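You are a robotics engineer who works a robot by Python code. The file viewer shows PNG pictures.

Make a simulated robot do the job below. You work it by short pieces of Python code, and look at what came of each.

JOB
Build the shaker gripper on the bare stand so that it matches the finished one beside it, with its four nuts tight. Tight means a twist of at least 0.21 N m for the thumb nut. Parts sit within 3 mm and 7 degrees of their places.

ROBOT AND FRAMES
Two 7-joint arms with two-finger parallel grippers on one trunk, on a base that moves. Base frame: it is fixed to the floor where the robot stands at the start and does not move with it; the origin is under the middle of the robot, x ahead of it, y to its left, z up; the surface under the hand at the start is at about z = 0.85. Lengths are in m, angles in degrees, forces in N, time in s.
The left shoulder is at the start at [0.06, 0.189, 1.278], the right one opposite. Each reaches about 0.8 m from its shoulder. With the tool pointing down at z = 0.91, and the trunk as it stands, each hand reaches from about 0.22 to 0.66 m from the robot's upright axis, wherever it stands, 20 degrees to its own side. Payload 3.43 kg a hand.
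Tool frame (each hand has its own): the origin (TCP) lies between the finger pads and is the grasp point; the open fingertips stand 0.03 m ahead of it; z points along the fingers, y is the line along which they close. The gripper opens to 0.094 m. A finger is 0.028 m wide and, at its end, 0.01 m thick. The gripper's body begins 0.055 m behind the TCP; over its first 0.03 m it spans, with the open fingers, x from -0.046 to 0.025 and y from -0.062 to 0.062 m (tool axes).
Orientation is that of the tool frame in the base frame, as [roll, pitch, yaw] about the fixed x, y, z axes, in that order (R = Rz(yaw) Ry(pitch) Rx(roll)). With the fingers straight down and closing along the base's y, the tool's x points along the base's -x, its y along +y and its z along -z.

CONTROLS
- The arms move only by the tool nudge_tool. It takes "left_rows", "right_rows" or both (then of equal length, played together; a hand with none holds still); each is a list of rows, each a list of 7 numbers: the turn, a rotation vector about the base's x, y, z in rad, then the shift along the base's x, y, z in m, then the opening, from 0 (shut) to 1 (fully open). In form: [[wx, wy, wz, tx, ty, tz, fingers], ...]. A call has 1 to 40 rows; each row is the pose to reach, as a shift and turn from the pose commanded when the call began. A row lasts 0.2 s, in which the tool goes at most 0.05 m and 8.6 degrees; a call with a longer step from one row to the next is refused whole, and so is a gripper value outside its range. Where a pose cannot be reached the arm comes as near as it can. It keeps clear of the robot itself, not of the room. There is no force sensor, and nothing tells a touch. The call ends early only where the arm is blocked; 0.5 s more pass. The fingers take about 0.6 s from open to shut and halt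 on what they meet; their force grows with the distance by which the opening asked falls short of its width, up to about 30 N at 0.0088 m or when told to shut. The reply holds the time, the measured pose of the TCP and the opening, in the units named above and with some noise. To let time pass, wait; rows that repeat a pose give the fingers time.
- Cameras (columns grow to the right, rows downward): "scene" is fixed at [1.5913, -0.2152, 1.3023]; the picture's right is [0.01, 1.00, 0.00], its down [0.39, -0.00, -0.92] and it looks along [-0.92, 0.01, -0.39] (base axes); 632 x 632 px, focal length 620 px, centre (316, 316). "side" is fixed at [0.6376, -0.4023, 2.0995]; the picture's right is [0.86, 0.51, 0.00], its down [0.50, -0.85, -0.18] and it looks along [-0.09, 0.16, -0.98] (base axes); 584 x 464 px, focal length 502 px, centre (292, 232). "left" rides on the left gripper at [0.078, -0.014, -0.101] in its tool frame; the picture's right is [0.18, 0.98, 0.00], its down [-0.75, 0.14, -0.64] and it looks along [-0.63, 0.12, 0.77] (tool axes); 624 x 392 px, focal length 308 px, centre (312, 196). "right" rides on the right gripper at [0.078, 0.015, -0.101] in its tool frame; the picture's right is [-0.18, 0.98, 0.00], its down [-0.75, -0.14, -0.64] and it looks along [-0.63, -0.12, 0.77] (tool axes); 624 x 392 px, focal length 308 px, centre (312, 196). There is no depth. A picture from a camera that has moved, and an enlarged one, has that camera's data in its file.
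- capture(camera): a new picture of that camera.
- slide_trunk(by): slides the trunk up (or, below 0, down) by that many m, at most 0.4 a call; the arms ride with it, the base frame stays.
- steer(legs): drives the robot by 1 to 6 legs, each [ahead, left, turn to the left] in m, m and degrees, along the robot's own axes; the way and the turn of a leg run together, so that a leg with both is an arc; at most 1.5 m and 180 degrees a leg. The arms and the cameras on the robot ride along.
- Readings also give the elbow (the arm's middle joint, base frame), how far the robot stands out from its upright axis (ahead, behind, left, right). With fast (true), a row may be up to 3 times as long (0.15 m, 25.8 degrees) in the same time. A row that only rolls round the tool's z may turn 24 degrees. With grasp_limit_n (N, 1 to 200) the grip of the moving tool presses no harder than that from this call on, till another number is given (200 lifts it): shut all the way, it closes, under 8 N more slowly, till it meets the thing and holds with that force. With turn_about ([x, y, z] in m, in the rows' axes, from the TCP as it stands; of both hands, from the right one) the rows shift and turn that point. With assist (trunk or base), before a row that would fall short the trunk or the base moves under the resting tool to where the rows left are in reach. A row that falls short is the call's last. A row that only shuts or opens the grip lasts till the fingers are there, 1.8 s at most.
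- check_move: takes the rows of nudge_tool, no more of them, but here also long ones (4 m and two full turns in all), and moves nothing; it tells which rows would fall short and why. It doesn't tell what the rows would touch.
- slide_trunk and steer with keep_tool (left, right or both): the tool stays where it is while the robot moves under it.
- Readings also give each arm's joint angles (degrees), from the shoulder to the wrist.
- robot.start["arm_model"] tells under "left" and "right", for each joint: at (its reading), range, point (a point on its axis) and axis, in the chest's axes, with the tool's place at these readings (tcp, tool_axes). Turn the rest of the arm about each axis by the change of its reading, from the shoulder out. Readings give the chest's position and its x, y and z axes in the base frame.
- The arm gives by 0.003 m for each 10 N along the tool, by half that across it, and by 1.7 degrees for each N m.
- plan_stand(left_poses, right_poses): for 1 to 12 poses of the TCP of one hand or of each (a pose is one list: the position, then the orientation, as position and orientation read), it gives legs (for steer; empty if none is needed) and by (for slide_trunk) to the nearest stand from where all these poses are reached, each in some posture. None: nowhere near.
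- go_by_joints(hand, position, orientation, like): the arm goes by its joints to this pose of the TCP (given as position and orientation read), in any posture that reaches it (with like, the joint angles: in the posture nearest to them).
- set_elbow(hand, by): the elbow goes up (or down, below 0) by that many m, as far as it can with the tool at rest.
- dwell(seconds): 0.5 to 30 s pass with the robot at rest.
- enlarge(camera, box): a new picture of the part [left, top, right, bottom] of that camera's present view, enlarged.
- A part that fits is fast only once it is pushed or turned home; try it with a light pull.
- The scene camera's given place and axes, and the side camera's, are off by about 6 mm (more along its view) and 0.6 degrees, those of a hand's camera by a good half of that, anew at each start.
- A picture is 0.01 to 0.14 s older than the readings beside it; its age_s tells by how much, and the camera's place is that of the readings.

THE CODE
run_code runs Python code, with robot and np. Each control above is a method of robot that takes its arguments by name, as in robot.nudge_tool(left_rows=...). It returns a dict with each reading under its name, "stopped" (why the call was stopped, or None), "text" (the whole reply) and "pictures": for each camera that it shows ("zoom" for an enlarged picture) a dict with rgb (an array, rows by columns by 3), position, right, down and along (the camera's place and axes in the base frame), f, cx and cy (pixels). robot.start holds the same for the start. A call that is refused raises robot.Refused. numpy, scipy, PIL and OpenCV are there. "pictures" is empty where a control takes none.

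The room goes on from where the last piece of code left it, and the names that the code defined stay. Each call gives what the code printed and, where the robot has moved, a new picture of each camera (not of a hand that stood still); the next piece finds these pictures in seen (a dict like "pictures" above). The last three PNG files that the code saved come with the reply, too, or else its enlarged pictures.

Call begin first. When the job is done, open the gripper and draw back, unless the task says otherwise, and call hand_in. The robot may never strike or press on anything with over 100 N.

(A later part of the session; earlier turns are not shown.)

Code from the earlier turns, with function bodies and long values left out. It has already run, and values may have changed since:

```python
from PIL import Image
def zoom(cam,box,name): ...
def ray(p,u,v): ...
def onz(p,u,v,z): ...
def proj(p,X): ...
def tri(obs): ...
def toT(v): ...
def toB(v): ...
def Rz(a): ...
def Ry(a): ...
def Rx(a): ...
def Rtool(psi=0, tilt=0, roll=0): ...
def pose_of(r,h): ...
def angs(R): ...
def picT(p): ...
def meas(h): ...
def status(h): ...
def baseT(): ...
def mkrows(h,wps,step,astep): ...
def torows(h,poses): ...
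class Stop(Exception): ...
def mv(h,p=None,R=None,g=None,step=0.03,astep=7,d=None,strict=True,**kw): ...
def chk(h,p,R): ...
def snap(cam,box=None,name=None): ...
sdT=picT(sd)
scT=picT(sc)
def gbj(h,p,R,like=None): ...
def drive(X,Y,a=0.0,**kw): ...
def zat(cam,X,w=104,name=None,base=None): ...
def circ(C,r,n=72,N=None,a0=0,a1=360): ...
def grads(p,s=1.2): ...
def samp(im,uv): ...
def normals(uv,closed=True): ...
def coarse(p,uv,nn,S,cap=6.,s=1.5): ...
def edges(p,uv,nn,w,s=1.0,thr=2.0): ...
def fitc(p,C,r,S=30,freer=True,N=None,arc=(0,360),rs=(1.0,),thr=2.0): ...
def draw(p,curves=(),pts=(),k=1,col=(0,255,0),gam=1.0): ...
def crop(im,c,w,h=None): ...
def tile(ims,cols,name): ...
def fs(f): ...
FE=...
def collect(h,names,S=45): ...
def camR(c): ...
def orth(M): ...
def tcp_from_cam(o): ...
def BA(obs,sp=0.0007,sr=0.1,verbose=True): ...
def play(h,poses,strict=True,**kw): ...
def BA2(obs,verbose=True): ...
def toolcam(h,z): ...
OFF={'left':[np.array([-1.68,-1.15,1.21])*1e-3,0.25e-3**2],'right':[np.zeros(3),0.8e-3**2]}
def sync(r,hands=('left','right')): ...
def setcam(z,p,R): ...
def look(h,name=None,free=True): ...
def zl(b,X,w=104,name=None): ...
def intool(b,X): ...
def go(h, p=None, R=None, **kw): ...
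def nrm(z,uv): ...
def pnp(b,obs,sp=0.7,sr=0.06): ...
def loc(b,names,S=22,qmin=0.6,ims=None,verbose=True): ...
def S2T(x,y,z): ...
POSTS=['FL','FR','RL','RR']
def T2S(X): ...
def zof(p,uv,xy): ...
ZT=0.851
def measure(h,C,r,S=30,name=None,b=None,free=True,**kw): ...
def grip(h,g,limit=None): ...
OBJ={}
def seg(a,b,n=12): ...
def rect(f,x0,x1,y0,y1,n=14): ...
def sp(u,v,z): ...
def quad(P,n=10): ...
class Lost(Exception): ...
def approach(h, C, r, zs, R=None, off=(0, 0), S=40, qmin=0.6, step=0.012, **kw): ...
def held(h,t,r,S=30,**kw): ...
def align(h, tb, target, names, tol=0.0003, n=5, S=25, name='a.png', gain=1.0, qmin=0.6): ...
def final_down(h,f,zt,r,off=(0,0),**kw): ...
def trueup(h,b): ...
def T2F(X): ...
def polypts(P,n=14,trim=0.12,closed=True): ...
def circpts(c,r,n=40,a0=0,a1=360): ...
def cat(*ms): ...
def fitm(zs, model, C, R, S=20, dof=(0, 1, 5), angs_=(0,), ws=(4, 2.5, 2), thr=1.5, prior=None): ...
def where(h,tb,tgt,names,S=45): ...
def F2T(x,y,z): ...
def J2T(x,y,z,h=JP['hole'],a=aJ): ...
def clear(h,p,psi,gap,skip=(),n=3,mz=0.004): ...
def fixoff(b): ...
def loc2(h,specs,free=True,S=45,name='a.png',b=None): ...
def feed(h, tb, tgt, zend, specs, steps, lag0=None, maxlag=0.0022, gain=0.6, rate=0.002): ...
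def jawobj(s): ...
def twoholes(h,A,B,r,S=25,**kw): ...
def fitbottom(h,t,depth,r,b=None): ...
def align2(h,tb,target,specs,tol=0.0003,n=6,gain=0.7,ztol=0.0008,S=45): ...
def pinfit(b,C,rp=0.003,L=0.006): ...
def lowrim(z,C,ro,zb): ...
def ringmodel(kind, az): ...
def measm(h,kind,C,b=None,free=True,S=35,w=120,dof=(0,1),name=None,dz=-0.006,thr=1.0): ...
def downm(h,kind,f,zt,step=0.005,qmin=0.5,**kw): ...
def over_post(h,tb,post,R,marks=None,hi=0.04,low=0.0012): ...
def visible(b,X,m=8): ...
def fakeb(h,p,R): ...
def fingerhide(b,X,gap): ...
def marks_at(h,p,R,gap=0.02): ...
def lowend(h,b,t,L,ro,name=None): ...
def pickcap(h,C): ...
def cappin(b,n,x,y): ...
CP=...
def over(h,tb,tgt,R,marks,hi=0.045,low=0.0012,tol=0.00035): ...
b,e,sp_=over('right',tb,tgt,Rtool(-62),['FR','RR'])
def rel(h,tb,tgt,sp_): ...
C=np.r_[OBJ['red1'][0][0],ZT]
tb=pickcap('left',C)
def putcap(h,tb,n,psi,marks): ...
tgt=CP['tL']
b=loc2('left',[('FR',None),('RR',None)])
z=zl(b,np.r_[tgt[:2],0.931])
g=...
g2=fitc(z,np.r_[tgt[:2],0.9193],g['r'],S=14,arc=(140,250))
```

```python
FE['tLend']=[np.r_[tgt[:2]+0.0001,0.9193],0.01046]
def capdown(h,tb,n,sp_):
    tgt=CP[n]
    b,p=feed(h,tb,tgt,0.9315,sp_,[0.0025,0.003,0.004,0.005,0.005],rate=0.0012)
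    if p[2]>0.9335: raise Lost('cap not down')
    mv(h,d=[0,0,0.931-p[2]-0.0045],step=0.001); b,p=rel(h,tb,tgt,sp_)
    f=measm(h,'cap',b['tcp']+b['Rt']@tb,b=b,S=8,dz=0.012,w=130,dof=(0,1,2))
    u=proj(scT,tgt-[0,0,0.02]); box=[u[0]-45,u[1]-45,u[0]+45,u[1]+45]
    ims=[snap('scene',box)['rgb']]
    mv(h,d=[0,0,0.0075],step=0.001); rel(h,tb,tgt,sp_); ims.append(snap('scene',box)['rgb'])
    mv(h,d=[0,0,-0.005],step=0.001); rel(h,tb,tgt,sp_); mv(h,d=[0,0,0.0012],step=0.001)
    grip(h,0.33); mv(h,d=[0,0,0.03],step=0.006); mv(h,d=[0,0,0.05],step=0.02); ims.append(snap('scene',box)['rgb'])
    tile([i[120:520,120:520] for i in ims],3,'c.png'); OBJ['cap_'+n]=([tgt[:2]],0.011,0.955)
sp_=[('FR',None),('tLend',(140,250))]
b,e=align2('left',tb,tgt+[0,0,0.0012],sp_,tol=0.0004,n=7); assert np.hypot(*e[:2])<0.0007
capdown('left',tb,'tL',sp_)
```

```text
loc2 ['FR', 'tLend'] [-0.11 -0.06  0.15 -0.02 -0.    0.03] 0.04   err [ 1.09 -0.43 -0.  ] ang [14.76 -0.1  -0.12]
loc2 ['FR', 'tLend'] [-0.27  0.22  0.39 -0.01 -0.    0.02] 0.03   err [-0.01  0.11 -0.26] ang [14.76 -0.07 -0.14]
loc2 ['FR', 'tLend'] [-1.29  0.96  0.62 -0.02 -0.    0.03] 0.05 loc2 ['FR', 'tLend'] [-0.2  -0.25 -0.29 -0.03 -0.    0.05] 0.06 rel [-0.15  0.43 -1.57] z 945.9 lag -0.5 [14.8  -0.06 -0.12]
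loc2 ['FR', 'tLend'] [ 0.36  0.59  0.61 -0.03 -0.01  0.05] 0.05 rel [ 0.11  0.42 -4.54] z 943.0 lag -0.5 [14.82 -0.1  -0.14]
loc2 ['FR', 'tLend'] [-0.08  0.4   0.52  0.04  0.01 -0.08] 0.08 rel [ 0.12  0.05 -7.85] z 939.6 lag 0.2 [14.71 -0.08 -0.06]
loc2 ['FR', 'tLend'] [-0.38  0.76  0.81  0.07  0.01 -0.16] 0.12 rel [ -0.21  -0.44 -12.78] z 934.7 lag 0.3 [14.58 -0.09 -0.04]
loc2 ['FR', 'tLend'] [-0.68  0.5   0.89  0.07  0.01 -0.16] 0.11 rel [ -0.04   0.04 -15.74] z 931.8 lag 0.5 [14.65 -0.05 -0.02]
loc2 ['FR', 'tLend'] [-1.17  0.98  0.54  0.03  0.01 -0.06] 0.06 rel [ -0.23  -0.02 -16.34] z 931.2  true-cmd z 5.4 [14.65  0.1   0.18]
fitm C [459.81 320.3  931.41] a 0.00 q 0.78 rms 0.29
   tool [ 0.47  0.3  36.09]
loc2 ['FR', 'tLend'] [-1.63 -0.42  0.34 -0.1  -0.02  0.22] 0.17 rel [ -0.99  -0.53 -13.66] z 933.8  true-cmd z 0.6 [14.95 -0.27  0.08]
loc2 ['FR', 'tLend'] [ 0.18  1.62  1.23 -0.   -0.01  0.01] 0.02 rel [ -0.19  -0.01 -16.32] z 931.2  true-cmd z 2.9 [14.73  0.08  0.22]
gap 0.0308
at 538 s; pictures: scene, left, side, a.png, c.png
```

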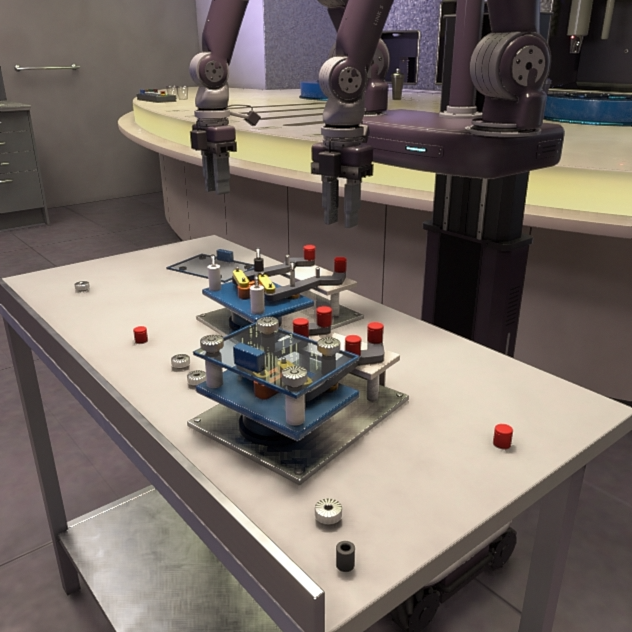

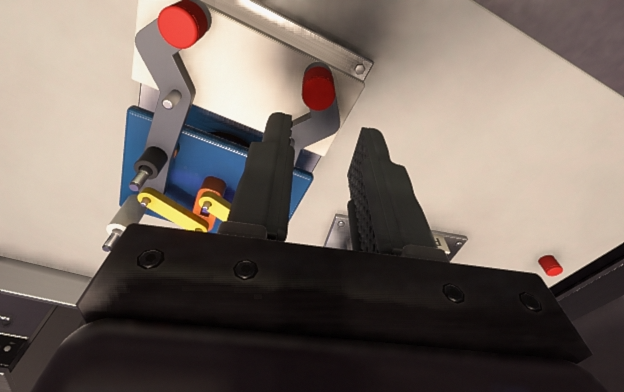

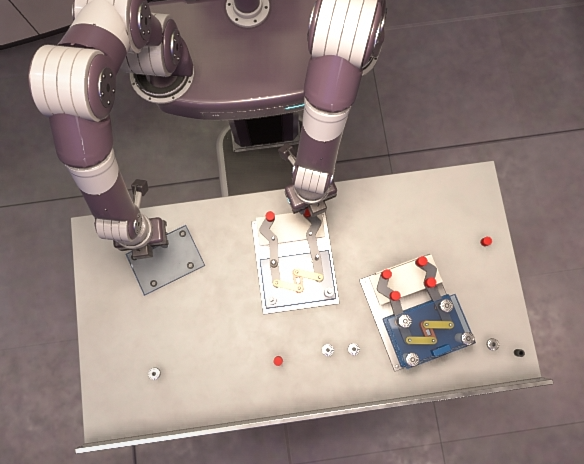

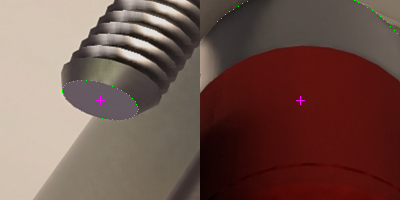

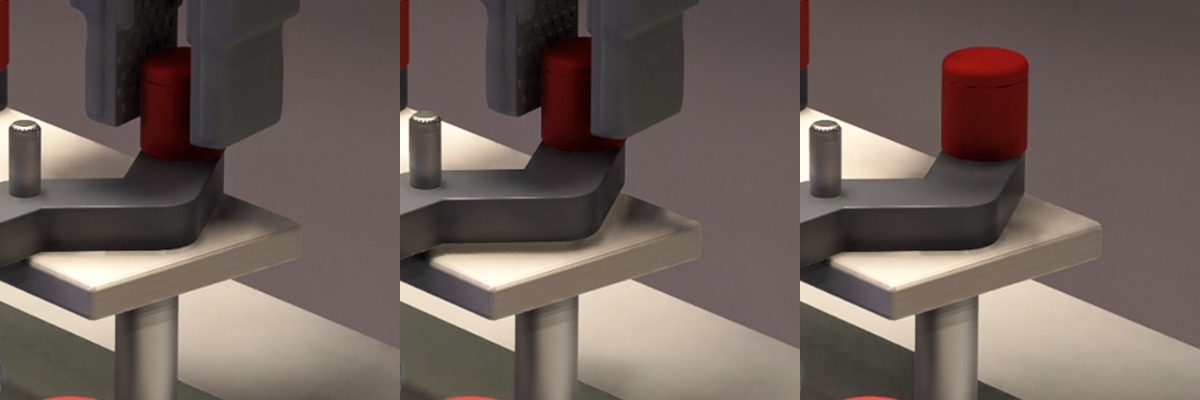

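```python
def retrue(h):
    b=look(h,free=False); trueup(h,b); OFF[h][1]=0.8e-3**2
mv('left',[0.46,0.58,1.06],Rtool(10))
drive(0.255,0.33); retrue('left'); retrue('right')
C=np.r_[OBJ['red2'][0][0],ZT]
go('left',[C[0],C[1],1.03],Rtool(20),g=0.42); go('left',[C[0],C[1],0.945],step=0.015); status('left')
tbL=pickcap('left',C); OBJ.pop('red2'); print(tbL); mv('left',[0.58,0.66,1.06])
C=np.r_[OBJ['red3'][0][0],ZT]; print(clear('right',np.r_[C[:2],0.887],0,0.04,['red3']))
go('right',[C[0]-0.02,C[1],1.03],Rtool(0),g=0.42); go('right',[C[0],C[1],0.945],step=0.015); status('right')
tbR=pickcap('right',C); OBJ.pop('red3'); print(tbR); mv('right',[0.72,0.08,1.05])
```

```text
base [0.252 0.331 0.   ]
left t 545.0 pos [0.5824 0.7526 0.9451] ang [19.9 -0.2  0.1] gap 0.0388 err mm [0.9 0.5 0.1] J [41.5, 30.0, 48.2, 85.3, -0.6, 16.6, -20.9]
fitm C [579.05 755.38 851.  ] a 0.00 q 1.00 rms 0.22
   tool [ 1.52  3.62 94.43]
fitm C [579.14 755.1  851.  ] a 0.00 q 1.00 rms 0.38
   tool [ 0.04 -0.95 64.12]
fitm C [578.59 756.56 851.  ] a 0.00 q 0.60 rms 0.58
   tool [ 0.03  1.57 35.64]
gap 0.0203
fitm C [578.56 755.01 851.  ] a 0.00 q 0.74 rms 0.52
   tool [-0.4   0.23 36.46]
left t 551.0 pos [0.5775 0.7544 1.0153] ang [20.   0.1 -0.4] gap 0.0203 err mm [-1.2  0.1 -1.2] J [42.3, 19.0, 44.5, 92.5, 0.7, 24.1, -22.9]
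fitm C [579.22 754.89 979.62] a 0.00 q 0.76 rms 0.52
   tool [-0.44  0.23 36.46]
fitm C [579.16 754.83 979.79] a 0.00 q 0.78 rms 0.51
   tool [-0.36  0.19 36.29]
[-0.0004  0.0002  0.0364]
[(76.6, 'nut3', 'tip+'), (98.4, 'baseplate', 'tip+'), (98.6, 'baseplate', 'tip-')]
right t 556.3 pos [0.7952 0.2044 0.9439] ang [ 0.1 -0.2  0.1] gap 0.0399 err mm [-0.4  0.6 -1.1] J [-7.4, 56.9, 21.5, 66.0, 0.2, 35.8, 6.9]
fitm C [793.86 202.8  851.  ] a 0.00 q 1.00 rms 0.18
   tool [ 0.69 -1.3  93.03]
fitm C [793.75 202.83 851.  ] a 0.00 q 1.00 rms 0.26
   tool [ 0.79 -0.03 64.06]
fitm C [793.33 202.52 851.  ] a 0.00 q 0.97 rms 0.38
   tool [-0.45 -0.49 36.69]
gap 0.0212
fitm C [793.22 203.03 851.  ] a 0.00 q 0.78 rms 0.56
   tool [-0.58  0.07 37.4 ]
right t 562.3 pos [0.7929 0.2038 1.0177] ang [ 0.1 -0.1  0.1] gap 0.0212 err mm [-0.6  1.  -0.2] J [-7.4, 46.5, 20.6, 71.5, 0.1, 41.3, 7.0]
fitm C [793.81 203.31 979.7 ] a 0.00 q 0.85 rms 0.47
   tool [-0.59  0.08 37.4 ]
fitm C [793.59 203.39 980.07] a 0.00 q 0.84 rms 0.35
   tool [-0.36  0.16 37.02]
[-0.0005  0.0001  0.0372]
at 564 s; pictures: scene, right, left, side, a.png, c.png
```

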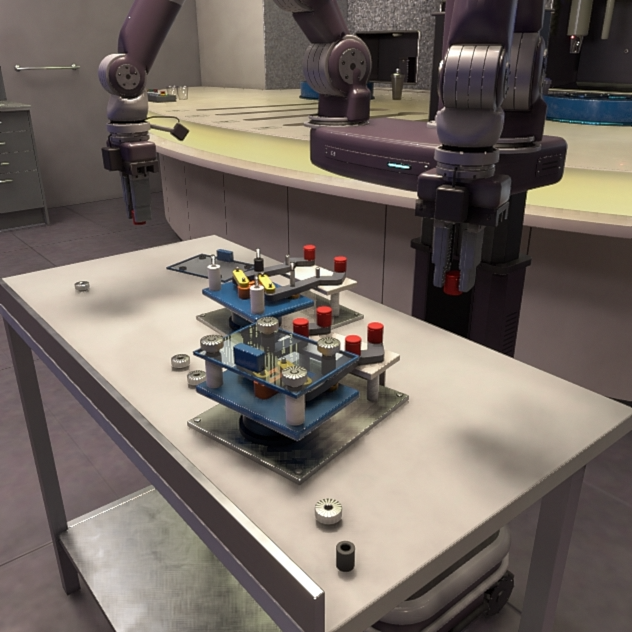

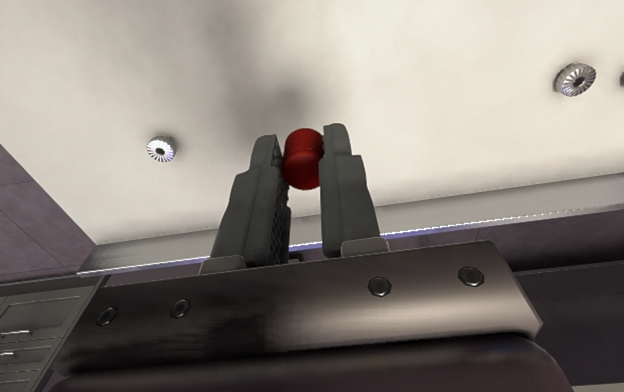

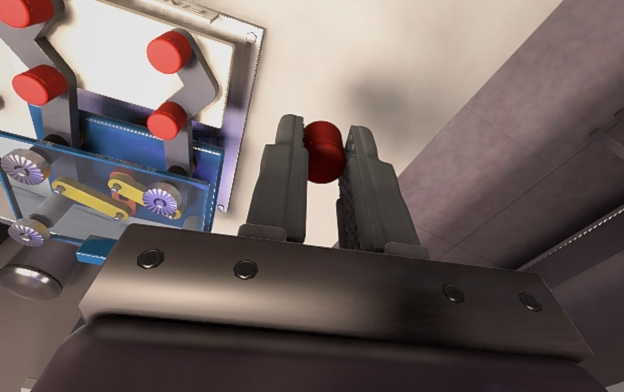

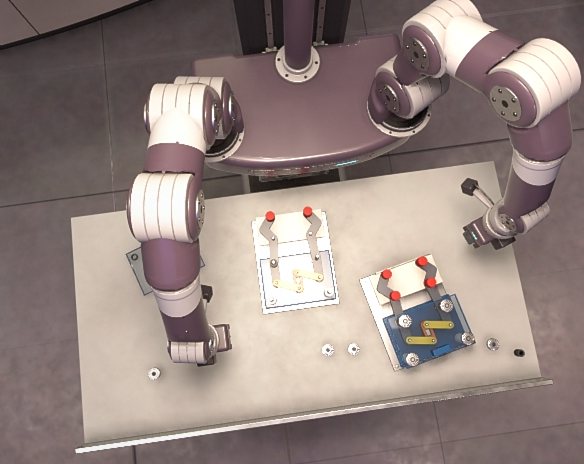

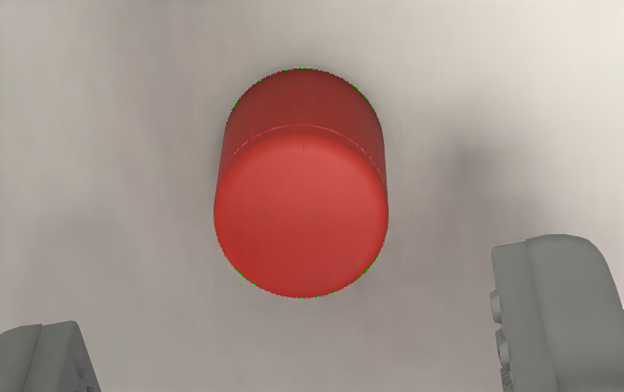

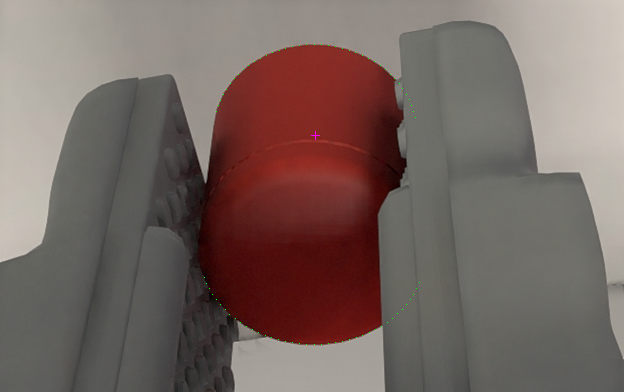

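```python
drive(0.15,0.275); retrue('left'); retrue('right')
def repin(h,tb,n,psi):
    R=Rtool(psi); go(h,CP[n]+[0,0,0.07]-R@tb+R@[-0.004,0,0],R)
    b=loc2(h,[(m,None) for m in POSTS],S=55); trueup(h,b); print()
    z=zl(b,CP[n]); f=fitc(z,CP[n],0.0024,S=20,freer=False); print(fs(f),T2S(f['C']),(f['C']-CP[n])*1000)
    Image.fromarray(crop(draw(z,[f['curve']],[f['uv'],proj(z,CP[n])],k=2,gam=0.7),f['uv']*2,300)).save('b.png'); return f
f=repin('right',tbR,'mR',145); status('right')
```

```text
base [ 0.1557  0.2759 -0.1   ]
loc2 ['FL', 'FR'] [ 0.35  1.45 -0.16  0.   -0.   -0.02] 0.04 
C [511.48 232.1  947.5 ] r 2.40 q 0.37 rms 0.46 [-59.1679 -43.6487 947.5   ] [-0.3661  0.5525  0.    ]
right t 570.3 pos [0.5082 0.236  1.0553] ang [144.9   0.4   0.1] gap 0.0212 err mm [-0.6 -0.8  0.5] J [-26.9, 16.0, 33.9, 105.8, 0.8, 24.5, -118.7]
at 570 s; pictures: scene, right, left, side, a.png, b.png
```

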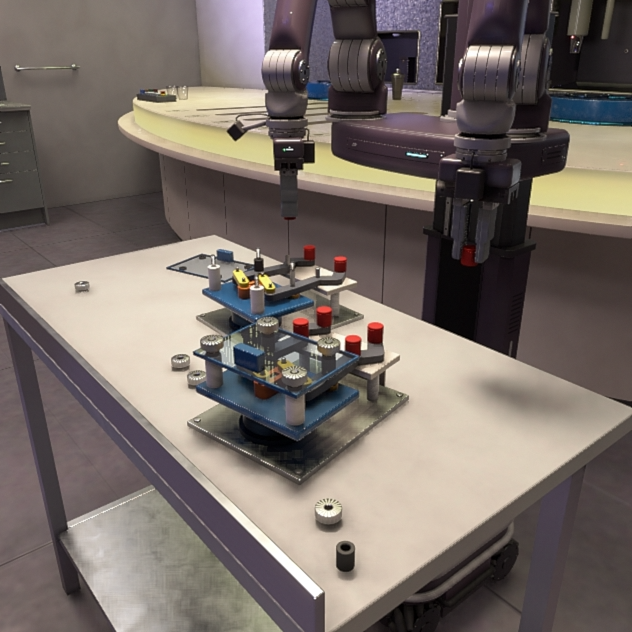

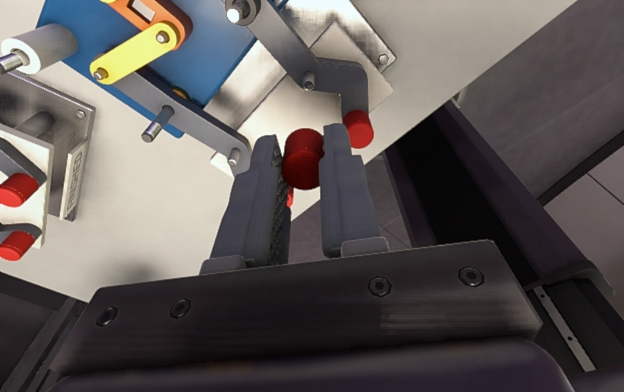

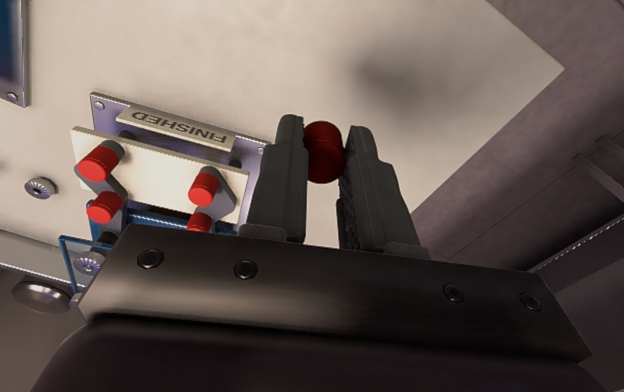

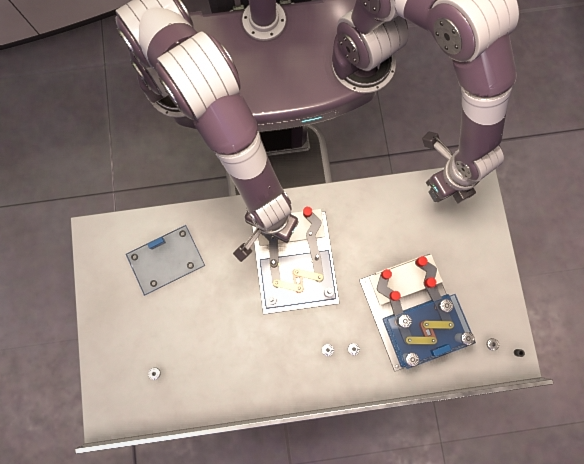

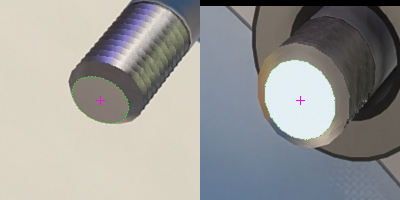

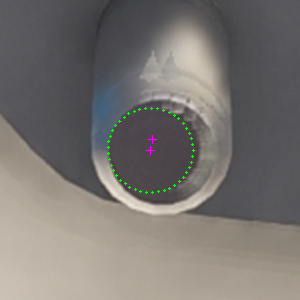

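```python
CP['mR']=S2T(-59.3,-43.85,0.9475); tgt=CP['mR']
print(clear('right',np.r_[tgt[:2],0.967],145,0.032,['pinsL','pinsR','jawL','jawR']))
b,e,sp_=over('right',tbR,tgt,Rtool(145),['FL','FR'],hi=0.035); assert np.hypot(*e[:2])<0.0008
capdown('right',tbR,'mR',sp_)
mv('right',[0.52,-0.02,1.06],Rtool(0))
f=repin('left',tbL,'mL',-145); status('left')
```

```text
[(15.4, 'cap_tR', 'fin+'), (16.6, 'cap_tR', 'tip+'), (27.2, 'blkFR', 'fin-')]
loc2 ['FL', 'FR'] [ 0.24 -0.32  0.1   0.   -0.   -0.06] 0.08 
loc2 ['FL', 'FR'] [ 0.93 -0.07 -0.73 -0.01  0.    0.01] 0.02   err [-0.94  0.33  1.33] ang [145.37   0.07   0.03]
loc2 ['FL', 'FR'] [-0.11  0.17  0.02 -0.    0.    0.01] 0.01   err [ 0.23  0.06 -1.22] ang [145.36   0.02   0.07]
loc2 ['FL', 'FR'] [ 0.15  0.07 -0.06  0.    0.   -0.05] 0.06   err [-0.33  0.01 -0.45] ang [145.36   0.04   0.07]
loc2 ['FL', 'FR'] [-0.27  0.17 -0.31 -0.    0.   -0.05] 0.06 loc2 ['FL', 'FR'] [ 0.13  0.74  0.55  0.   -0.   -0.04] 0.05 rel [ 0.18  0.08 -0.36] z 947.1 lag 0.5 [145.36   0.02   0.02]
loc2 ['FL', 'FR'] [ 0.88  0.23  0.41  0.   -0.   -0.  ] 0.01 rel [-0.47 -0.17 -3.68] z 943.8 lag 0.2 [145.37   0.    -0.03]
loc2 ['FL', 'FR'] [ 0.39  0.59 -0.06 -0.    0.    0.01] 0.02 rel [-0.54 -0.38 -8.31] z 939.2 lag -0.4 [145.4    0.04  -0.02]
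loc2 ['FL', 'FR'] [ 0.24  0.48  0.07 -0.   -0.   -0.  ] 0.01 rel [ -0.23  -0.31 -13.62] z 933.9 lag -0.8 [145.36  -0.01   0.03]
loc2 ['FL', 'FR'] [ 0.22  0.44 -0.11 -0.    0.    0.02] 0.02 rel [ -0.35   0.21 -16.  ] z 931.5 lag -0.8 [145.34   0.06   0.11]
loc2 ['FL', 'FR'] [ 0.24  0.41 -0.18 -0.01  0.    0.02] 0.02 rel [ -0.2   -0.09 -16.52] z 931.0  true-cmd z 2.7 [145.33  -0.03   0.11]
fitm C [511.38 231.53 931.4 ] a 0.00 q 0.82 rms 0.32
   tool [-0.11  0.23 36.75]
loc2 ['FL', 'FR'] [ 0.27  0.42  0.62  0.   -0.   -0.02] 0.02 rel [  0.87   0.04 -13.26] z 934.2  true-cmd z -1.6 [145.35   0.15   0.04]
loc2 ['FL', 'FR'] [ 0.54  0.4  -0.23 -0.01  0.   -0.01] 0.02 rel [  0.26  -0.21 -16.47] z 931.0  true-cmd z 0.2 [145.39  -0.04   0.05]
gap 0.0309
loc2 ['FL', 'FR'] [-1.46  0.9   0.07  0.    0.01 -0.  ] 0.02 
C [511.94 320.42 947.5 ] r 2.40 q 0.49 rms 0.45 [-58.9928  44.6746 947.5   ] [-0.3913  0.4758  0.    ]
left t 598.7 pos [0.5081 0.3193 1.0542] ang [-145.    -0.1   -0.1] gap 0.0203 err mm [ 0.  -0.1  0.1] J [-26.1, 10.5, 42.6, 101.2, -0.1, 25.6, -118.7]
at 599 s; pictures: scene, right, left, side, c.png, a.png, b.png
```

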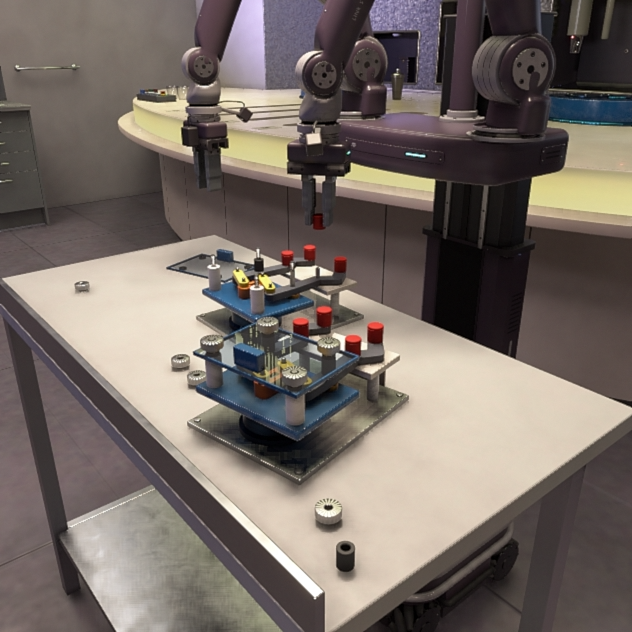

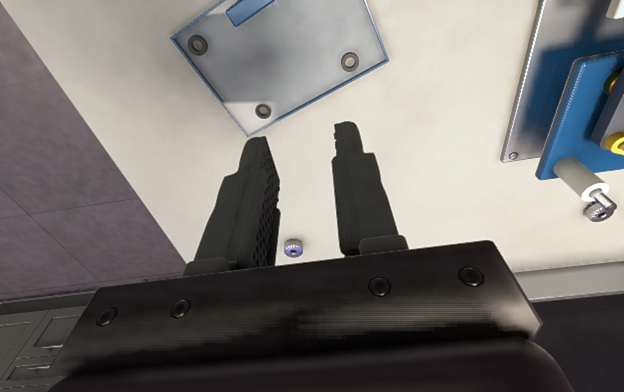

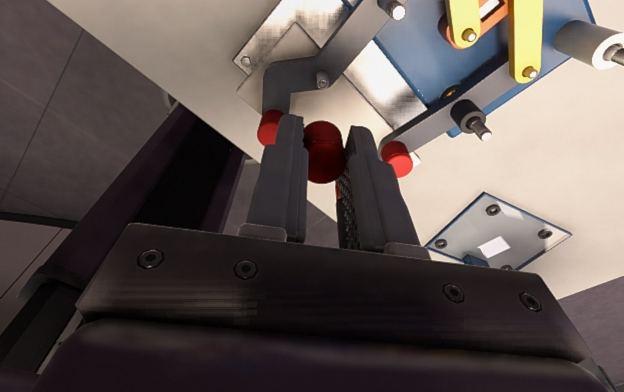

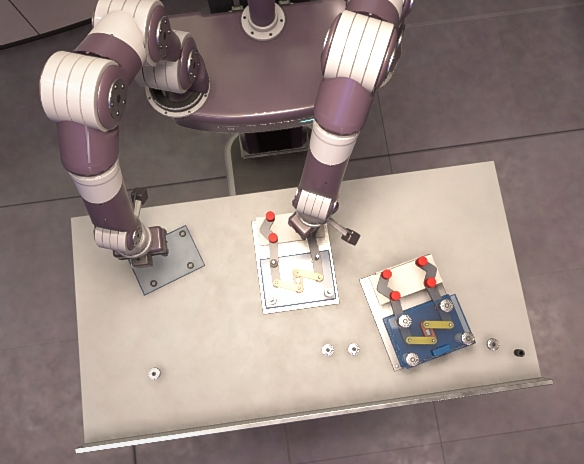

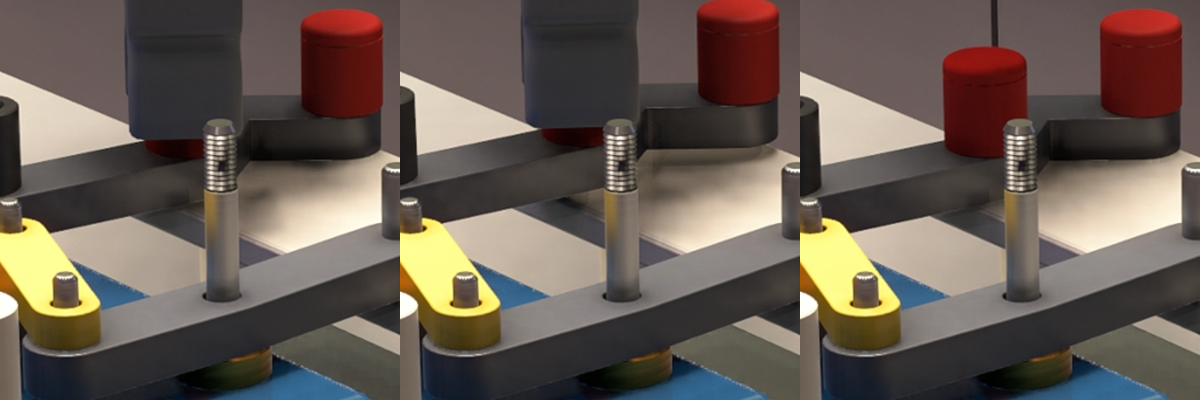

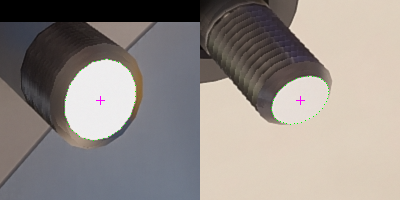

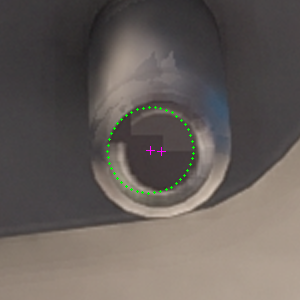

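```python
tgt=CP['mL']
print(clear('left',np.r_[tgt[:2],0.967],-145,0.032,['pinsL','pinsR','jawL','jawR']))
b,e,sp_=over('left',tbL,tgt,Rtool(-145),['FL','FR'],hi=0.035); assert np.hypot(*e[:2])<0.0008
capdown('left',tbL,'mL',sp_)
mv('left',[0.50,0.56,1.06],Rtool(0))
```

```text
[(15.6, 'cap_tL', 'fin-'), (16.8, 'cap_tL', 'tip-'), (31.2, 'FL', 'fin+')]
loc2 ['FL', 'FR'] [-0.78  0.65 -0.79  0.01  0.01  0.02] 0.03 
loc2 ['FL', 'FR'] [-0.09  0.22 -0.11  0.    0.    0.01] 0.01   err [-0.68  0.27 -0.08] ang [-145.03   -0.06   -0.06]
loc2 ['FL', 'FR'] [-0.89  0.76  0.32 -0.01 -0.    0.03] 0.04   err [ 0.51 -0.66 -1.3 ] ang [-145.03   -0.02   -0.07]
loc2 ['FL', 'FR'] [-0.47  0.59 -0.09 -0.    0.    0.02] 0.03   err [-0.1  -0.17  0.35] ang [-145.02   -0.03   -0.16]
loc2 ['FL', 'FR'] [-1.46  1.38  0.32 -0.01 -0.    0.02] 0.03 loc2 ['FL', 'FR'] [-1.38  0.84  0.15 -0.01  0.    0.02] 0.03 rel [ 0.35  0.01 -0.62] z 946.9 lag 1.1 [-145.02   -0.06   -0.1 ]
loc2 ['FL', 'FR'] [-1.3   1.26 -0.51 -0.    0.    0.08] 0.07 rel [ 0.33 -0.67 -4.1 ] z 943.4 lag 0.6 [-144.99   -0.11   -0.16]
loc2 ['FL', 'FR'] [-0.98  1.68  0.83 -0.02 -0.   -0.01] 0.04 rel [ 0.52 -0.69 -7.8 ] z 939.7 lag 0.9 [-145.02   -0.1    -0.11]
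loc2 ['FL', 'FR'] [-1.42  1.15 -0.45 -0.    0.   -0.01] 0.02 rel [ -0.13  -0.21 -12.95] z 934.6 lag 0.7 [-145.03   -0.05   -0.08]
loc2 ['FL', 'FR'] [-1.19  1.69 -0.29 -0.01  0.   -0.01] 0.02 rel [ -0.42  -0.07 -16.15] z 931.4 lag 0.6 [-145.04   -0.03    0.01]
loc2 ['FL', 'FR'] [-1.18  1.72 -0.23 -0.01  0.   -0.01] 0.03 rel [ -0.41  -0.04 -16.17] z 931.3  true-cmd z 5.4 [-145.04   -0.02    0.12]
fitm C [512.06 320.11 931.58] a 0.00 q 0.76 rms 0.31
   tool [-0.16  0.12 36.12]
loc2 ['FL', 'FR'] [-2.    1.16 -0.57  0.    0.   -0.03] 0.04 rel [ -0.45   0.39 -13.79] z 933.7  true-cmd z 0.3 [-145.06   -0.03   -0.12]
loc2 ['FL', 'FR'] [-1.18  1.62  0.88 -0.02 -0.   -0.02] 0.05 rel [ -0.24   1.14 -16.05] z 931.5  true-cmd z 3.0 [-145.05   -0.07    0.04]
gap 0.0306
at 619 s; pictures: scene, left, side, a.png, c.png
```

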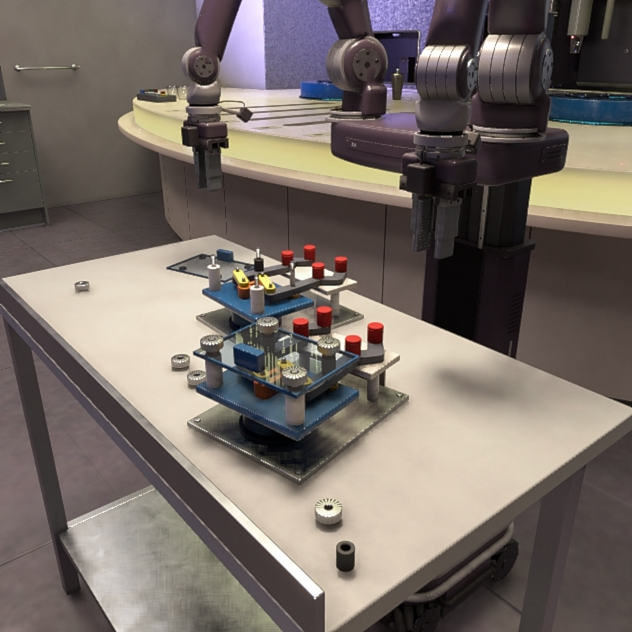

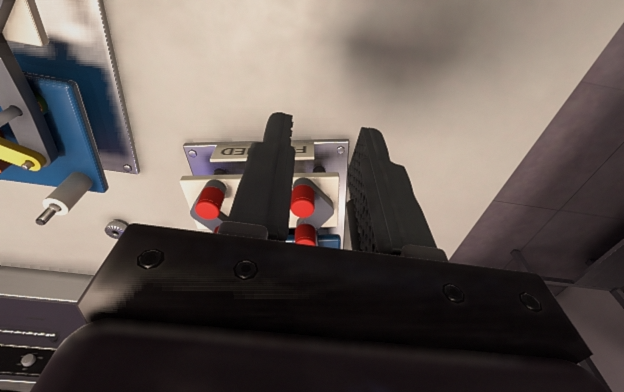

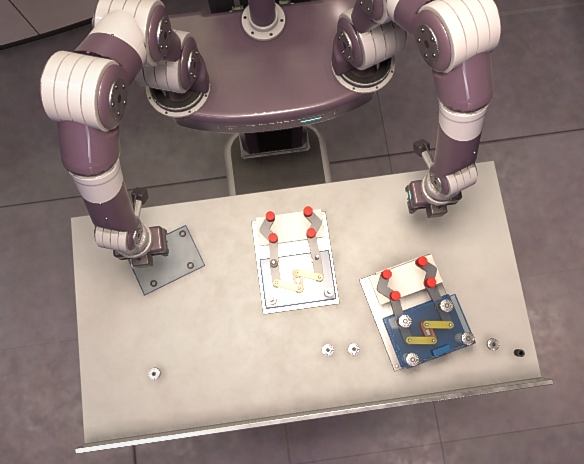

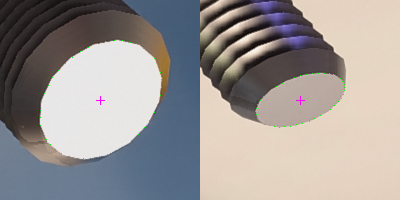

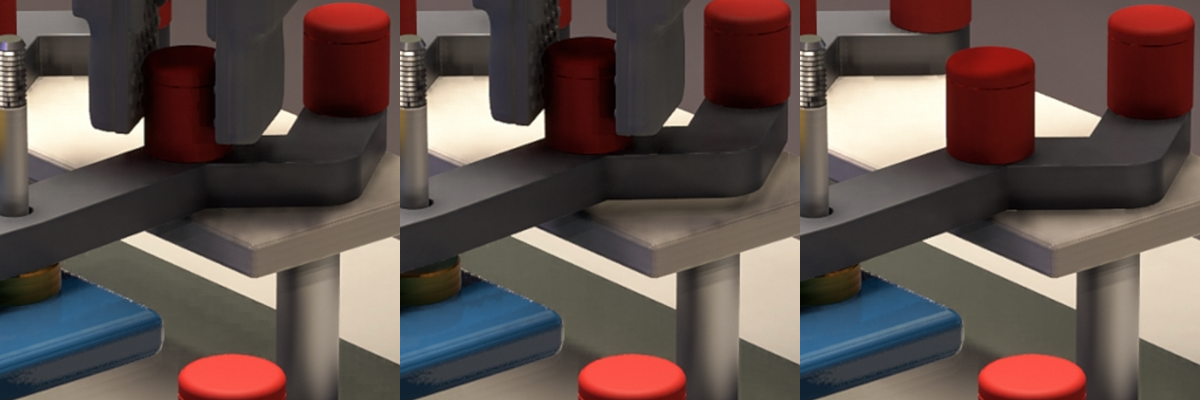

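```python
r=robot.steer(legs=[[0,0.19,0]]); sync(r); print(r['stopped'],baseT())
drive(0.305,0.47); retrue('left'); retrue('right')
C=np.r_[OBJ['blk1'][0][0],0.873]
for psi in (0,20,45,60,-30,-45,-60,90): print(psi,clear('left',np.r_[C[:2],0.889],psi,0.034,['blk1']))
print(chk('left',[C[0],C[1],1.0],Rtool(0)),chk('left',[C[0],C[1],0.889],Rtool(0)))
```

```text
None [0.1582 0.4632 0.    ]
base [ 0.3003  0.4676 -0.1   ]
0 [(15.2, 'nut1', 'tip-'), (41.2, 'lip', 'fin+'), (41.2, 'lip', 'fin-')]
20 [(18.0, 'nut1', 'tip-'), (31.0, 'lip', 'fin-'), (33.7, 'lip', 'tip-')]
45 [(22.8, 'lip', 'fin-'), (25.3, 'fin_top', 'cam'), (26.8, 'lip', 'tip-')]
60 [(20.8, 'lip', 'fin-'), (25.5, 'lip', 'tip-'), (26.2, 'fin_top', 'cam')]
-30 [(18.7, 'nut1', 'tip-'), (26.9, 'lip', 'fin+'), (30.3, 'lip', 'tip+')]
-45 [(15.9, 'nut1', 'tip-'), (22.7, 'lip', 'fin+'), (26.8, 'lip', 'tip+')]
-60 [(15.6, 'nut1', 'tip-'), (20.8, 'lip', 'fin+'), (25.5, 'lip', 'tip+')]
90 [(24.2, 'lip', 'fin-'), (26.0, 'nut1', 'tip+'), (29.2, 'lip', 'tip-')]
every row is in reach every row is in reach
at 624 s; pictures: scene, right, left, side
```

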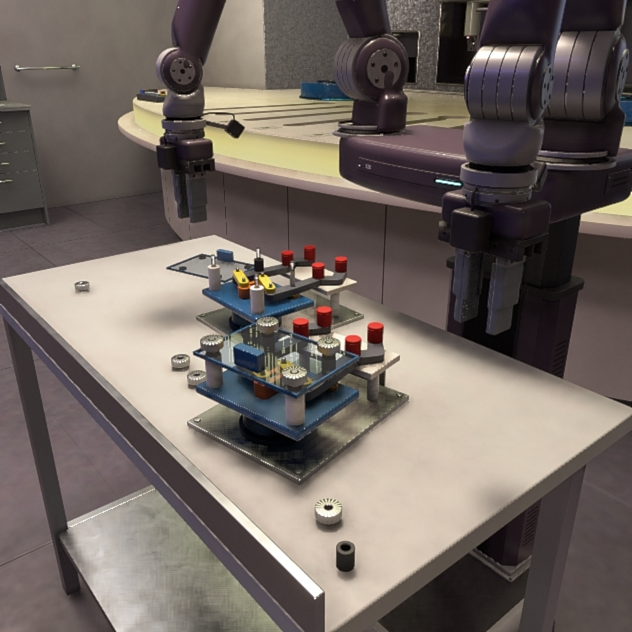

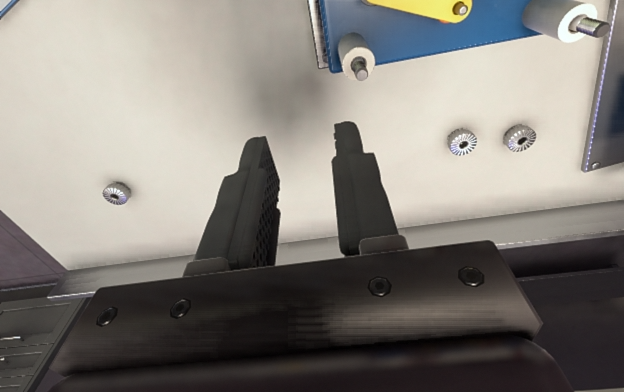

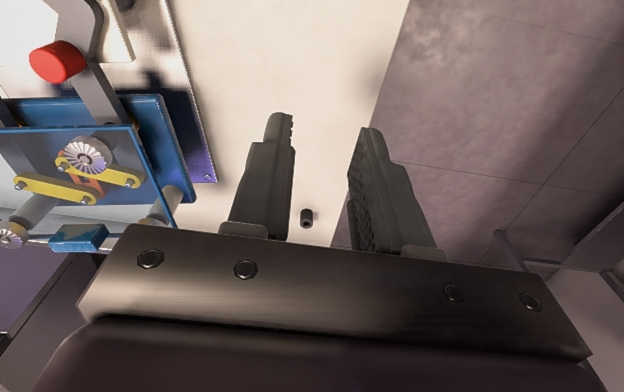

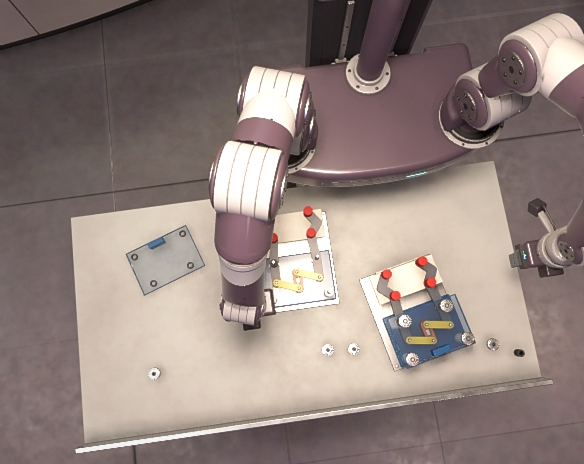

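```python
print(tri([(scT,320,594),(sdT,552,383)]))
go('left',[C[0],C[1],1.0],Rtool(5),g=0.37); go('left',[C[0],C[1],0.95],step=0.015); status('left')
f=measm('left','blk',C,S=80,name='a.png'); assert f['q']>0.6
print(clear('left',np.r_[f['C'][:2],0.889],5,0.035,['blk1']))
b=f['b']; Image.fromarray(draw(b,[proj(b,[[0.912,y,z] for y in np.linspace(0.65,0.82,60)]) for z in (0.851,0.92)],[proj(b,np.r_[OBJ['nut1'][0][0],0.867])])).save('b.png')
```

```text
(array([0.9227, 0.8232, 0.8997]), [array([-0.9,  0.1]), array([ 0.1, -0.2])])
left t 627.6 pos [0.8558 0.7727 0.951 ] ang [ 4.9 -0.1  0.1] gap 0.0346 err mm [ 1.  -1.1  1. ] J [13.2, 59.0, 23.6, 54.8, -0.3, 42.6, -8.1]
fitm C [855.65 778.82 873.  ] a 0.00 q 1.00 rms 0.28
   tool [-1.    5.01 77.74]
[(19.6, 'nut1', 'tip-'), (37.5, 'lip', 'fin-'), (39.1, 'lip', 'tip-')]
at 628 s; pictures: scene, left, side, a.png, b.png
```

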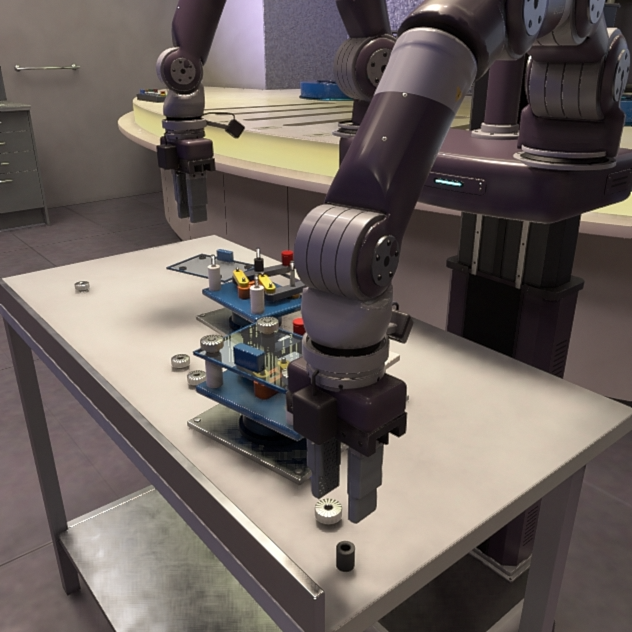

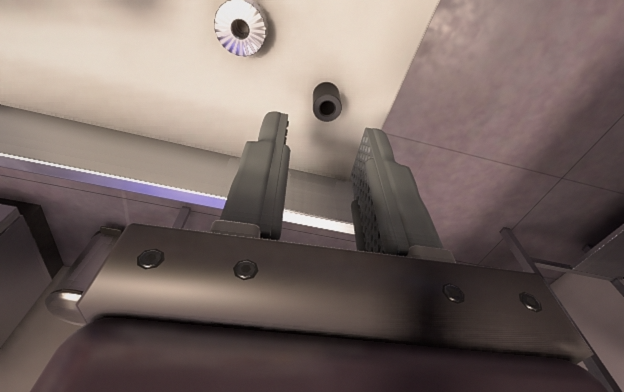

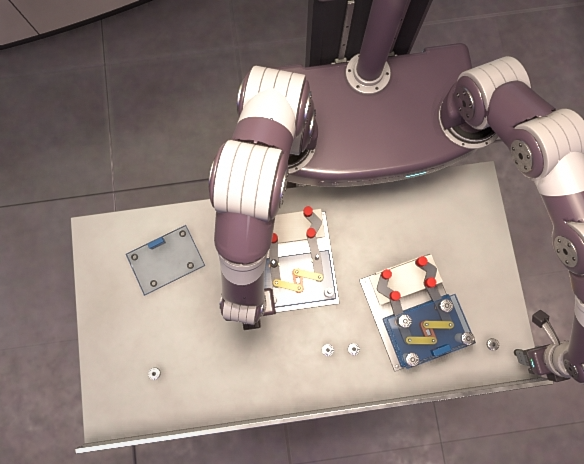

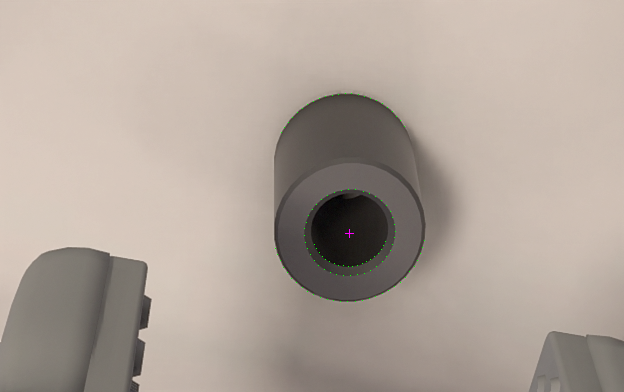

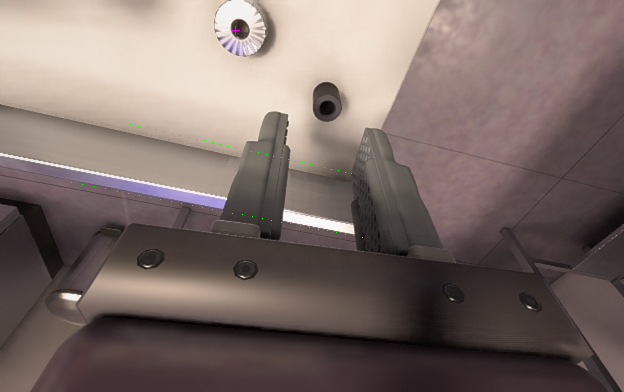

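```python
N0=zl(b,np.r_[OBJ['nut1'][0][0],0.862],w=120,name='n0.png')
f=downm('left','blk',f,0.042,step=0.01); f=downm('left','blk',f,0.0155)
grip('left',0.0,limit=15)
f=measm('left','blk',f['C'],free=False); t0=f['tool']
mv('left',d=[0,0,0.02],step=0.007); mv('left',d=[0,0,0.09],step=0.025); mv('left',[0.74,0.76,1.05]); mv('left',[0.68,0.74,1.06],Rtool(0))
b=look('left'); f=measm('left','blk',b['tcp']+b['Rt']@t0,b=b,S=8); f2=measm('left','blk',f['C'],b=b,S=0,dof=(0,1,2),name='b.png'); assert f2['q']>0.5
tb=(f['tool']+f2['tool'])/2+[0,0,0.0218]; OBJ.pop('blk1')
r=robot.steer(legs=[[-0.13,0,0],[0,-0.18,0]]); sync(r); print(r['stopped'],baseT()); retrue('left'); retrue('right')
mv('right',[0.52,-0.03,1.06])
b,e,sp_=over_post('left',tb,'FL',Rtool(0)); assert np.hypot(*e[:2])<0.0007
tgt=FE['FL'][0]
b,p=feed('left',tb,tgt,0.9325,sp_,[0.0025,0.003,0.004],rate=0.0012)
snap('scene',[235,215,340,320],'c.png')
```

```text
fitm C [855.13 778.28 873.  ] a 0.00 q 1.00 rms 0.41
   tool [ 0.8  -1.16 40.84]
fitm C [856.29 778.15 873.  ] a 0.00 q 0.98 rms 0.48
   tool [-1.36 -0.01 15.56]
gap 0.0173
fitm C [855.32 779.09 873.  ] a 0.00 q 0.80 rms 0.49
   tool [-1.2   0.33 15.24]
fitm C [ 682.26  740.35 1045.28] a 0.00 q 0.68 rms 0.55
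   tool [-1.21  0.3  15.24]
fitm C [ 682.43  740.37 1044.98] a 0.00 q 0.75 rms 0.55
   tool [-1.38  0.33 15.54]
None [ 0.1688  0.2866 -0.2   ]
loc2 ['FR', 'RL', 'RR', 'FL'] [ 0.1  -0.38  0.17 -0.    0.02 -0.1 ] 0.13 
loc2 ['FR', 'RL', 'RR'] [ 0.26 -0.37  0.18  0.04  0.02 -0.02] 0.19   err [-0.73  0.56  0.06] ang [-0.02  0.14 -0.04]
loc2 ['FR', 'RR'] [-0.02 -0.15  0.48 -0.01 -0.02 -0.03] 0.07   err [ 0.08  0.01 -0.95] ang [-0.01  0.2  -0.06]
loc2 ['FR', 'RR'] [ 0.04 -0.09  0.78 -0.01 -0.02 -0.02] 0.05   err [ 0.05 -0.08 -0.8 ] ang [ 0.    0.19 -0.06]
loc2 ['FR', 'RR'] [ 0.14 -0.39  1.21 -0.01 -0.02 -0.02] 0.06 loc2 ['FR', 'RR'] [ 0.27  0.61 -0.45  0.01  0.02  0.05] 0.11 rel [-0.38  0.28 -0.96] z 972.4 lag -0.4 [-0.02  0.16 -0.04]
loc2 ['FR', 'RR'] [ 0.27 -1.18  0.78 -0.01  0.01  0.03] 0.07 rel [-0.3   0.07 -4.48] z 968.9 lag -1.0 [ 0.    0.22 -0.04]
loc2 ['FR', 'RR'] [-0.79 -0.5   0.01 -0.   -0.   -0.01] 0.02 rel [ 0.34  0.46 -7.42] z 965.9 lag 0.1 [-0.04  0.1  -0.08]
at 648 s; pictures: scene, right, left, side, b.png, a.png, c.png
```

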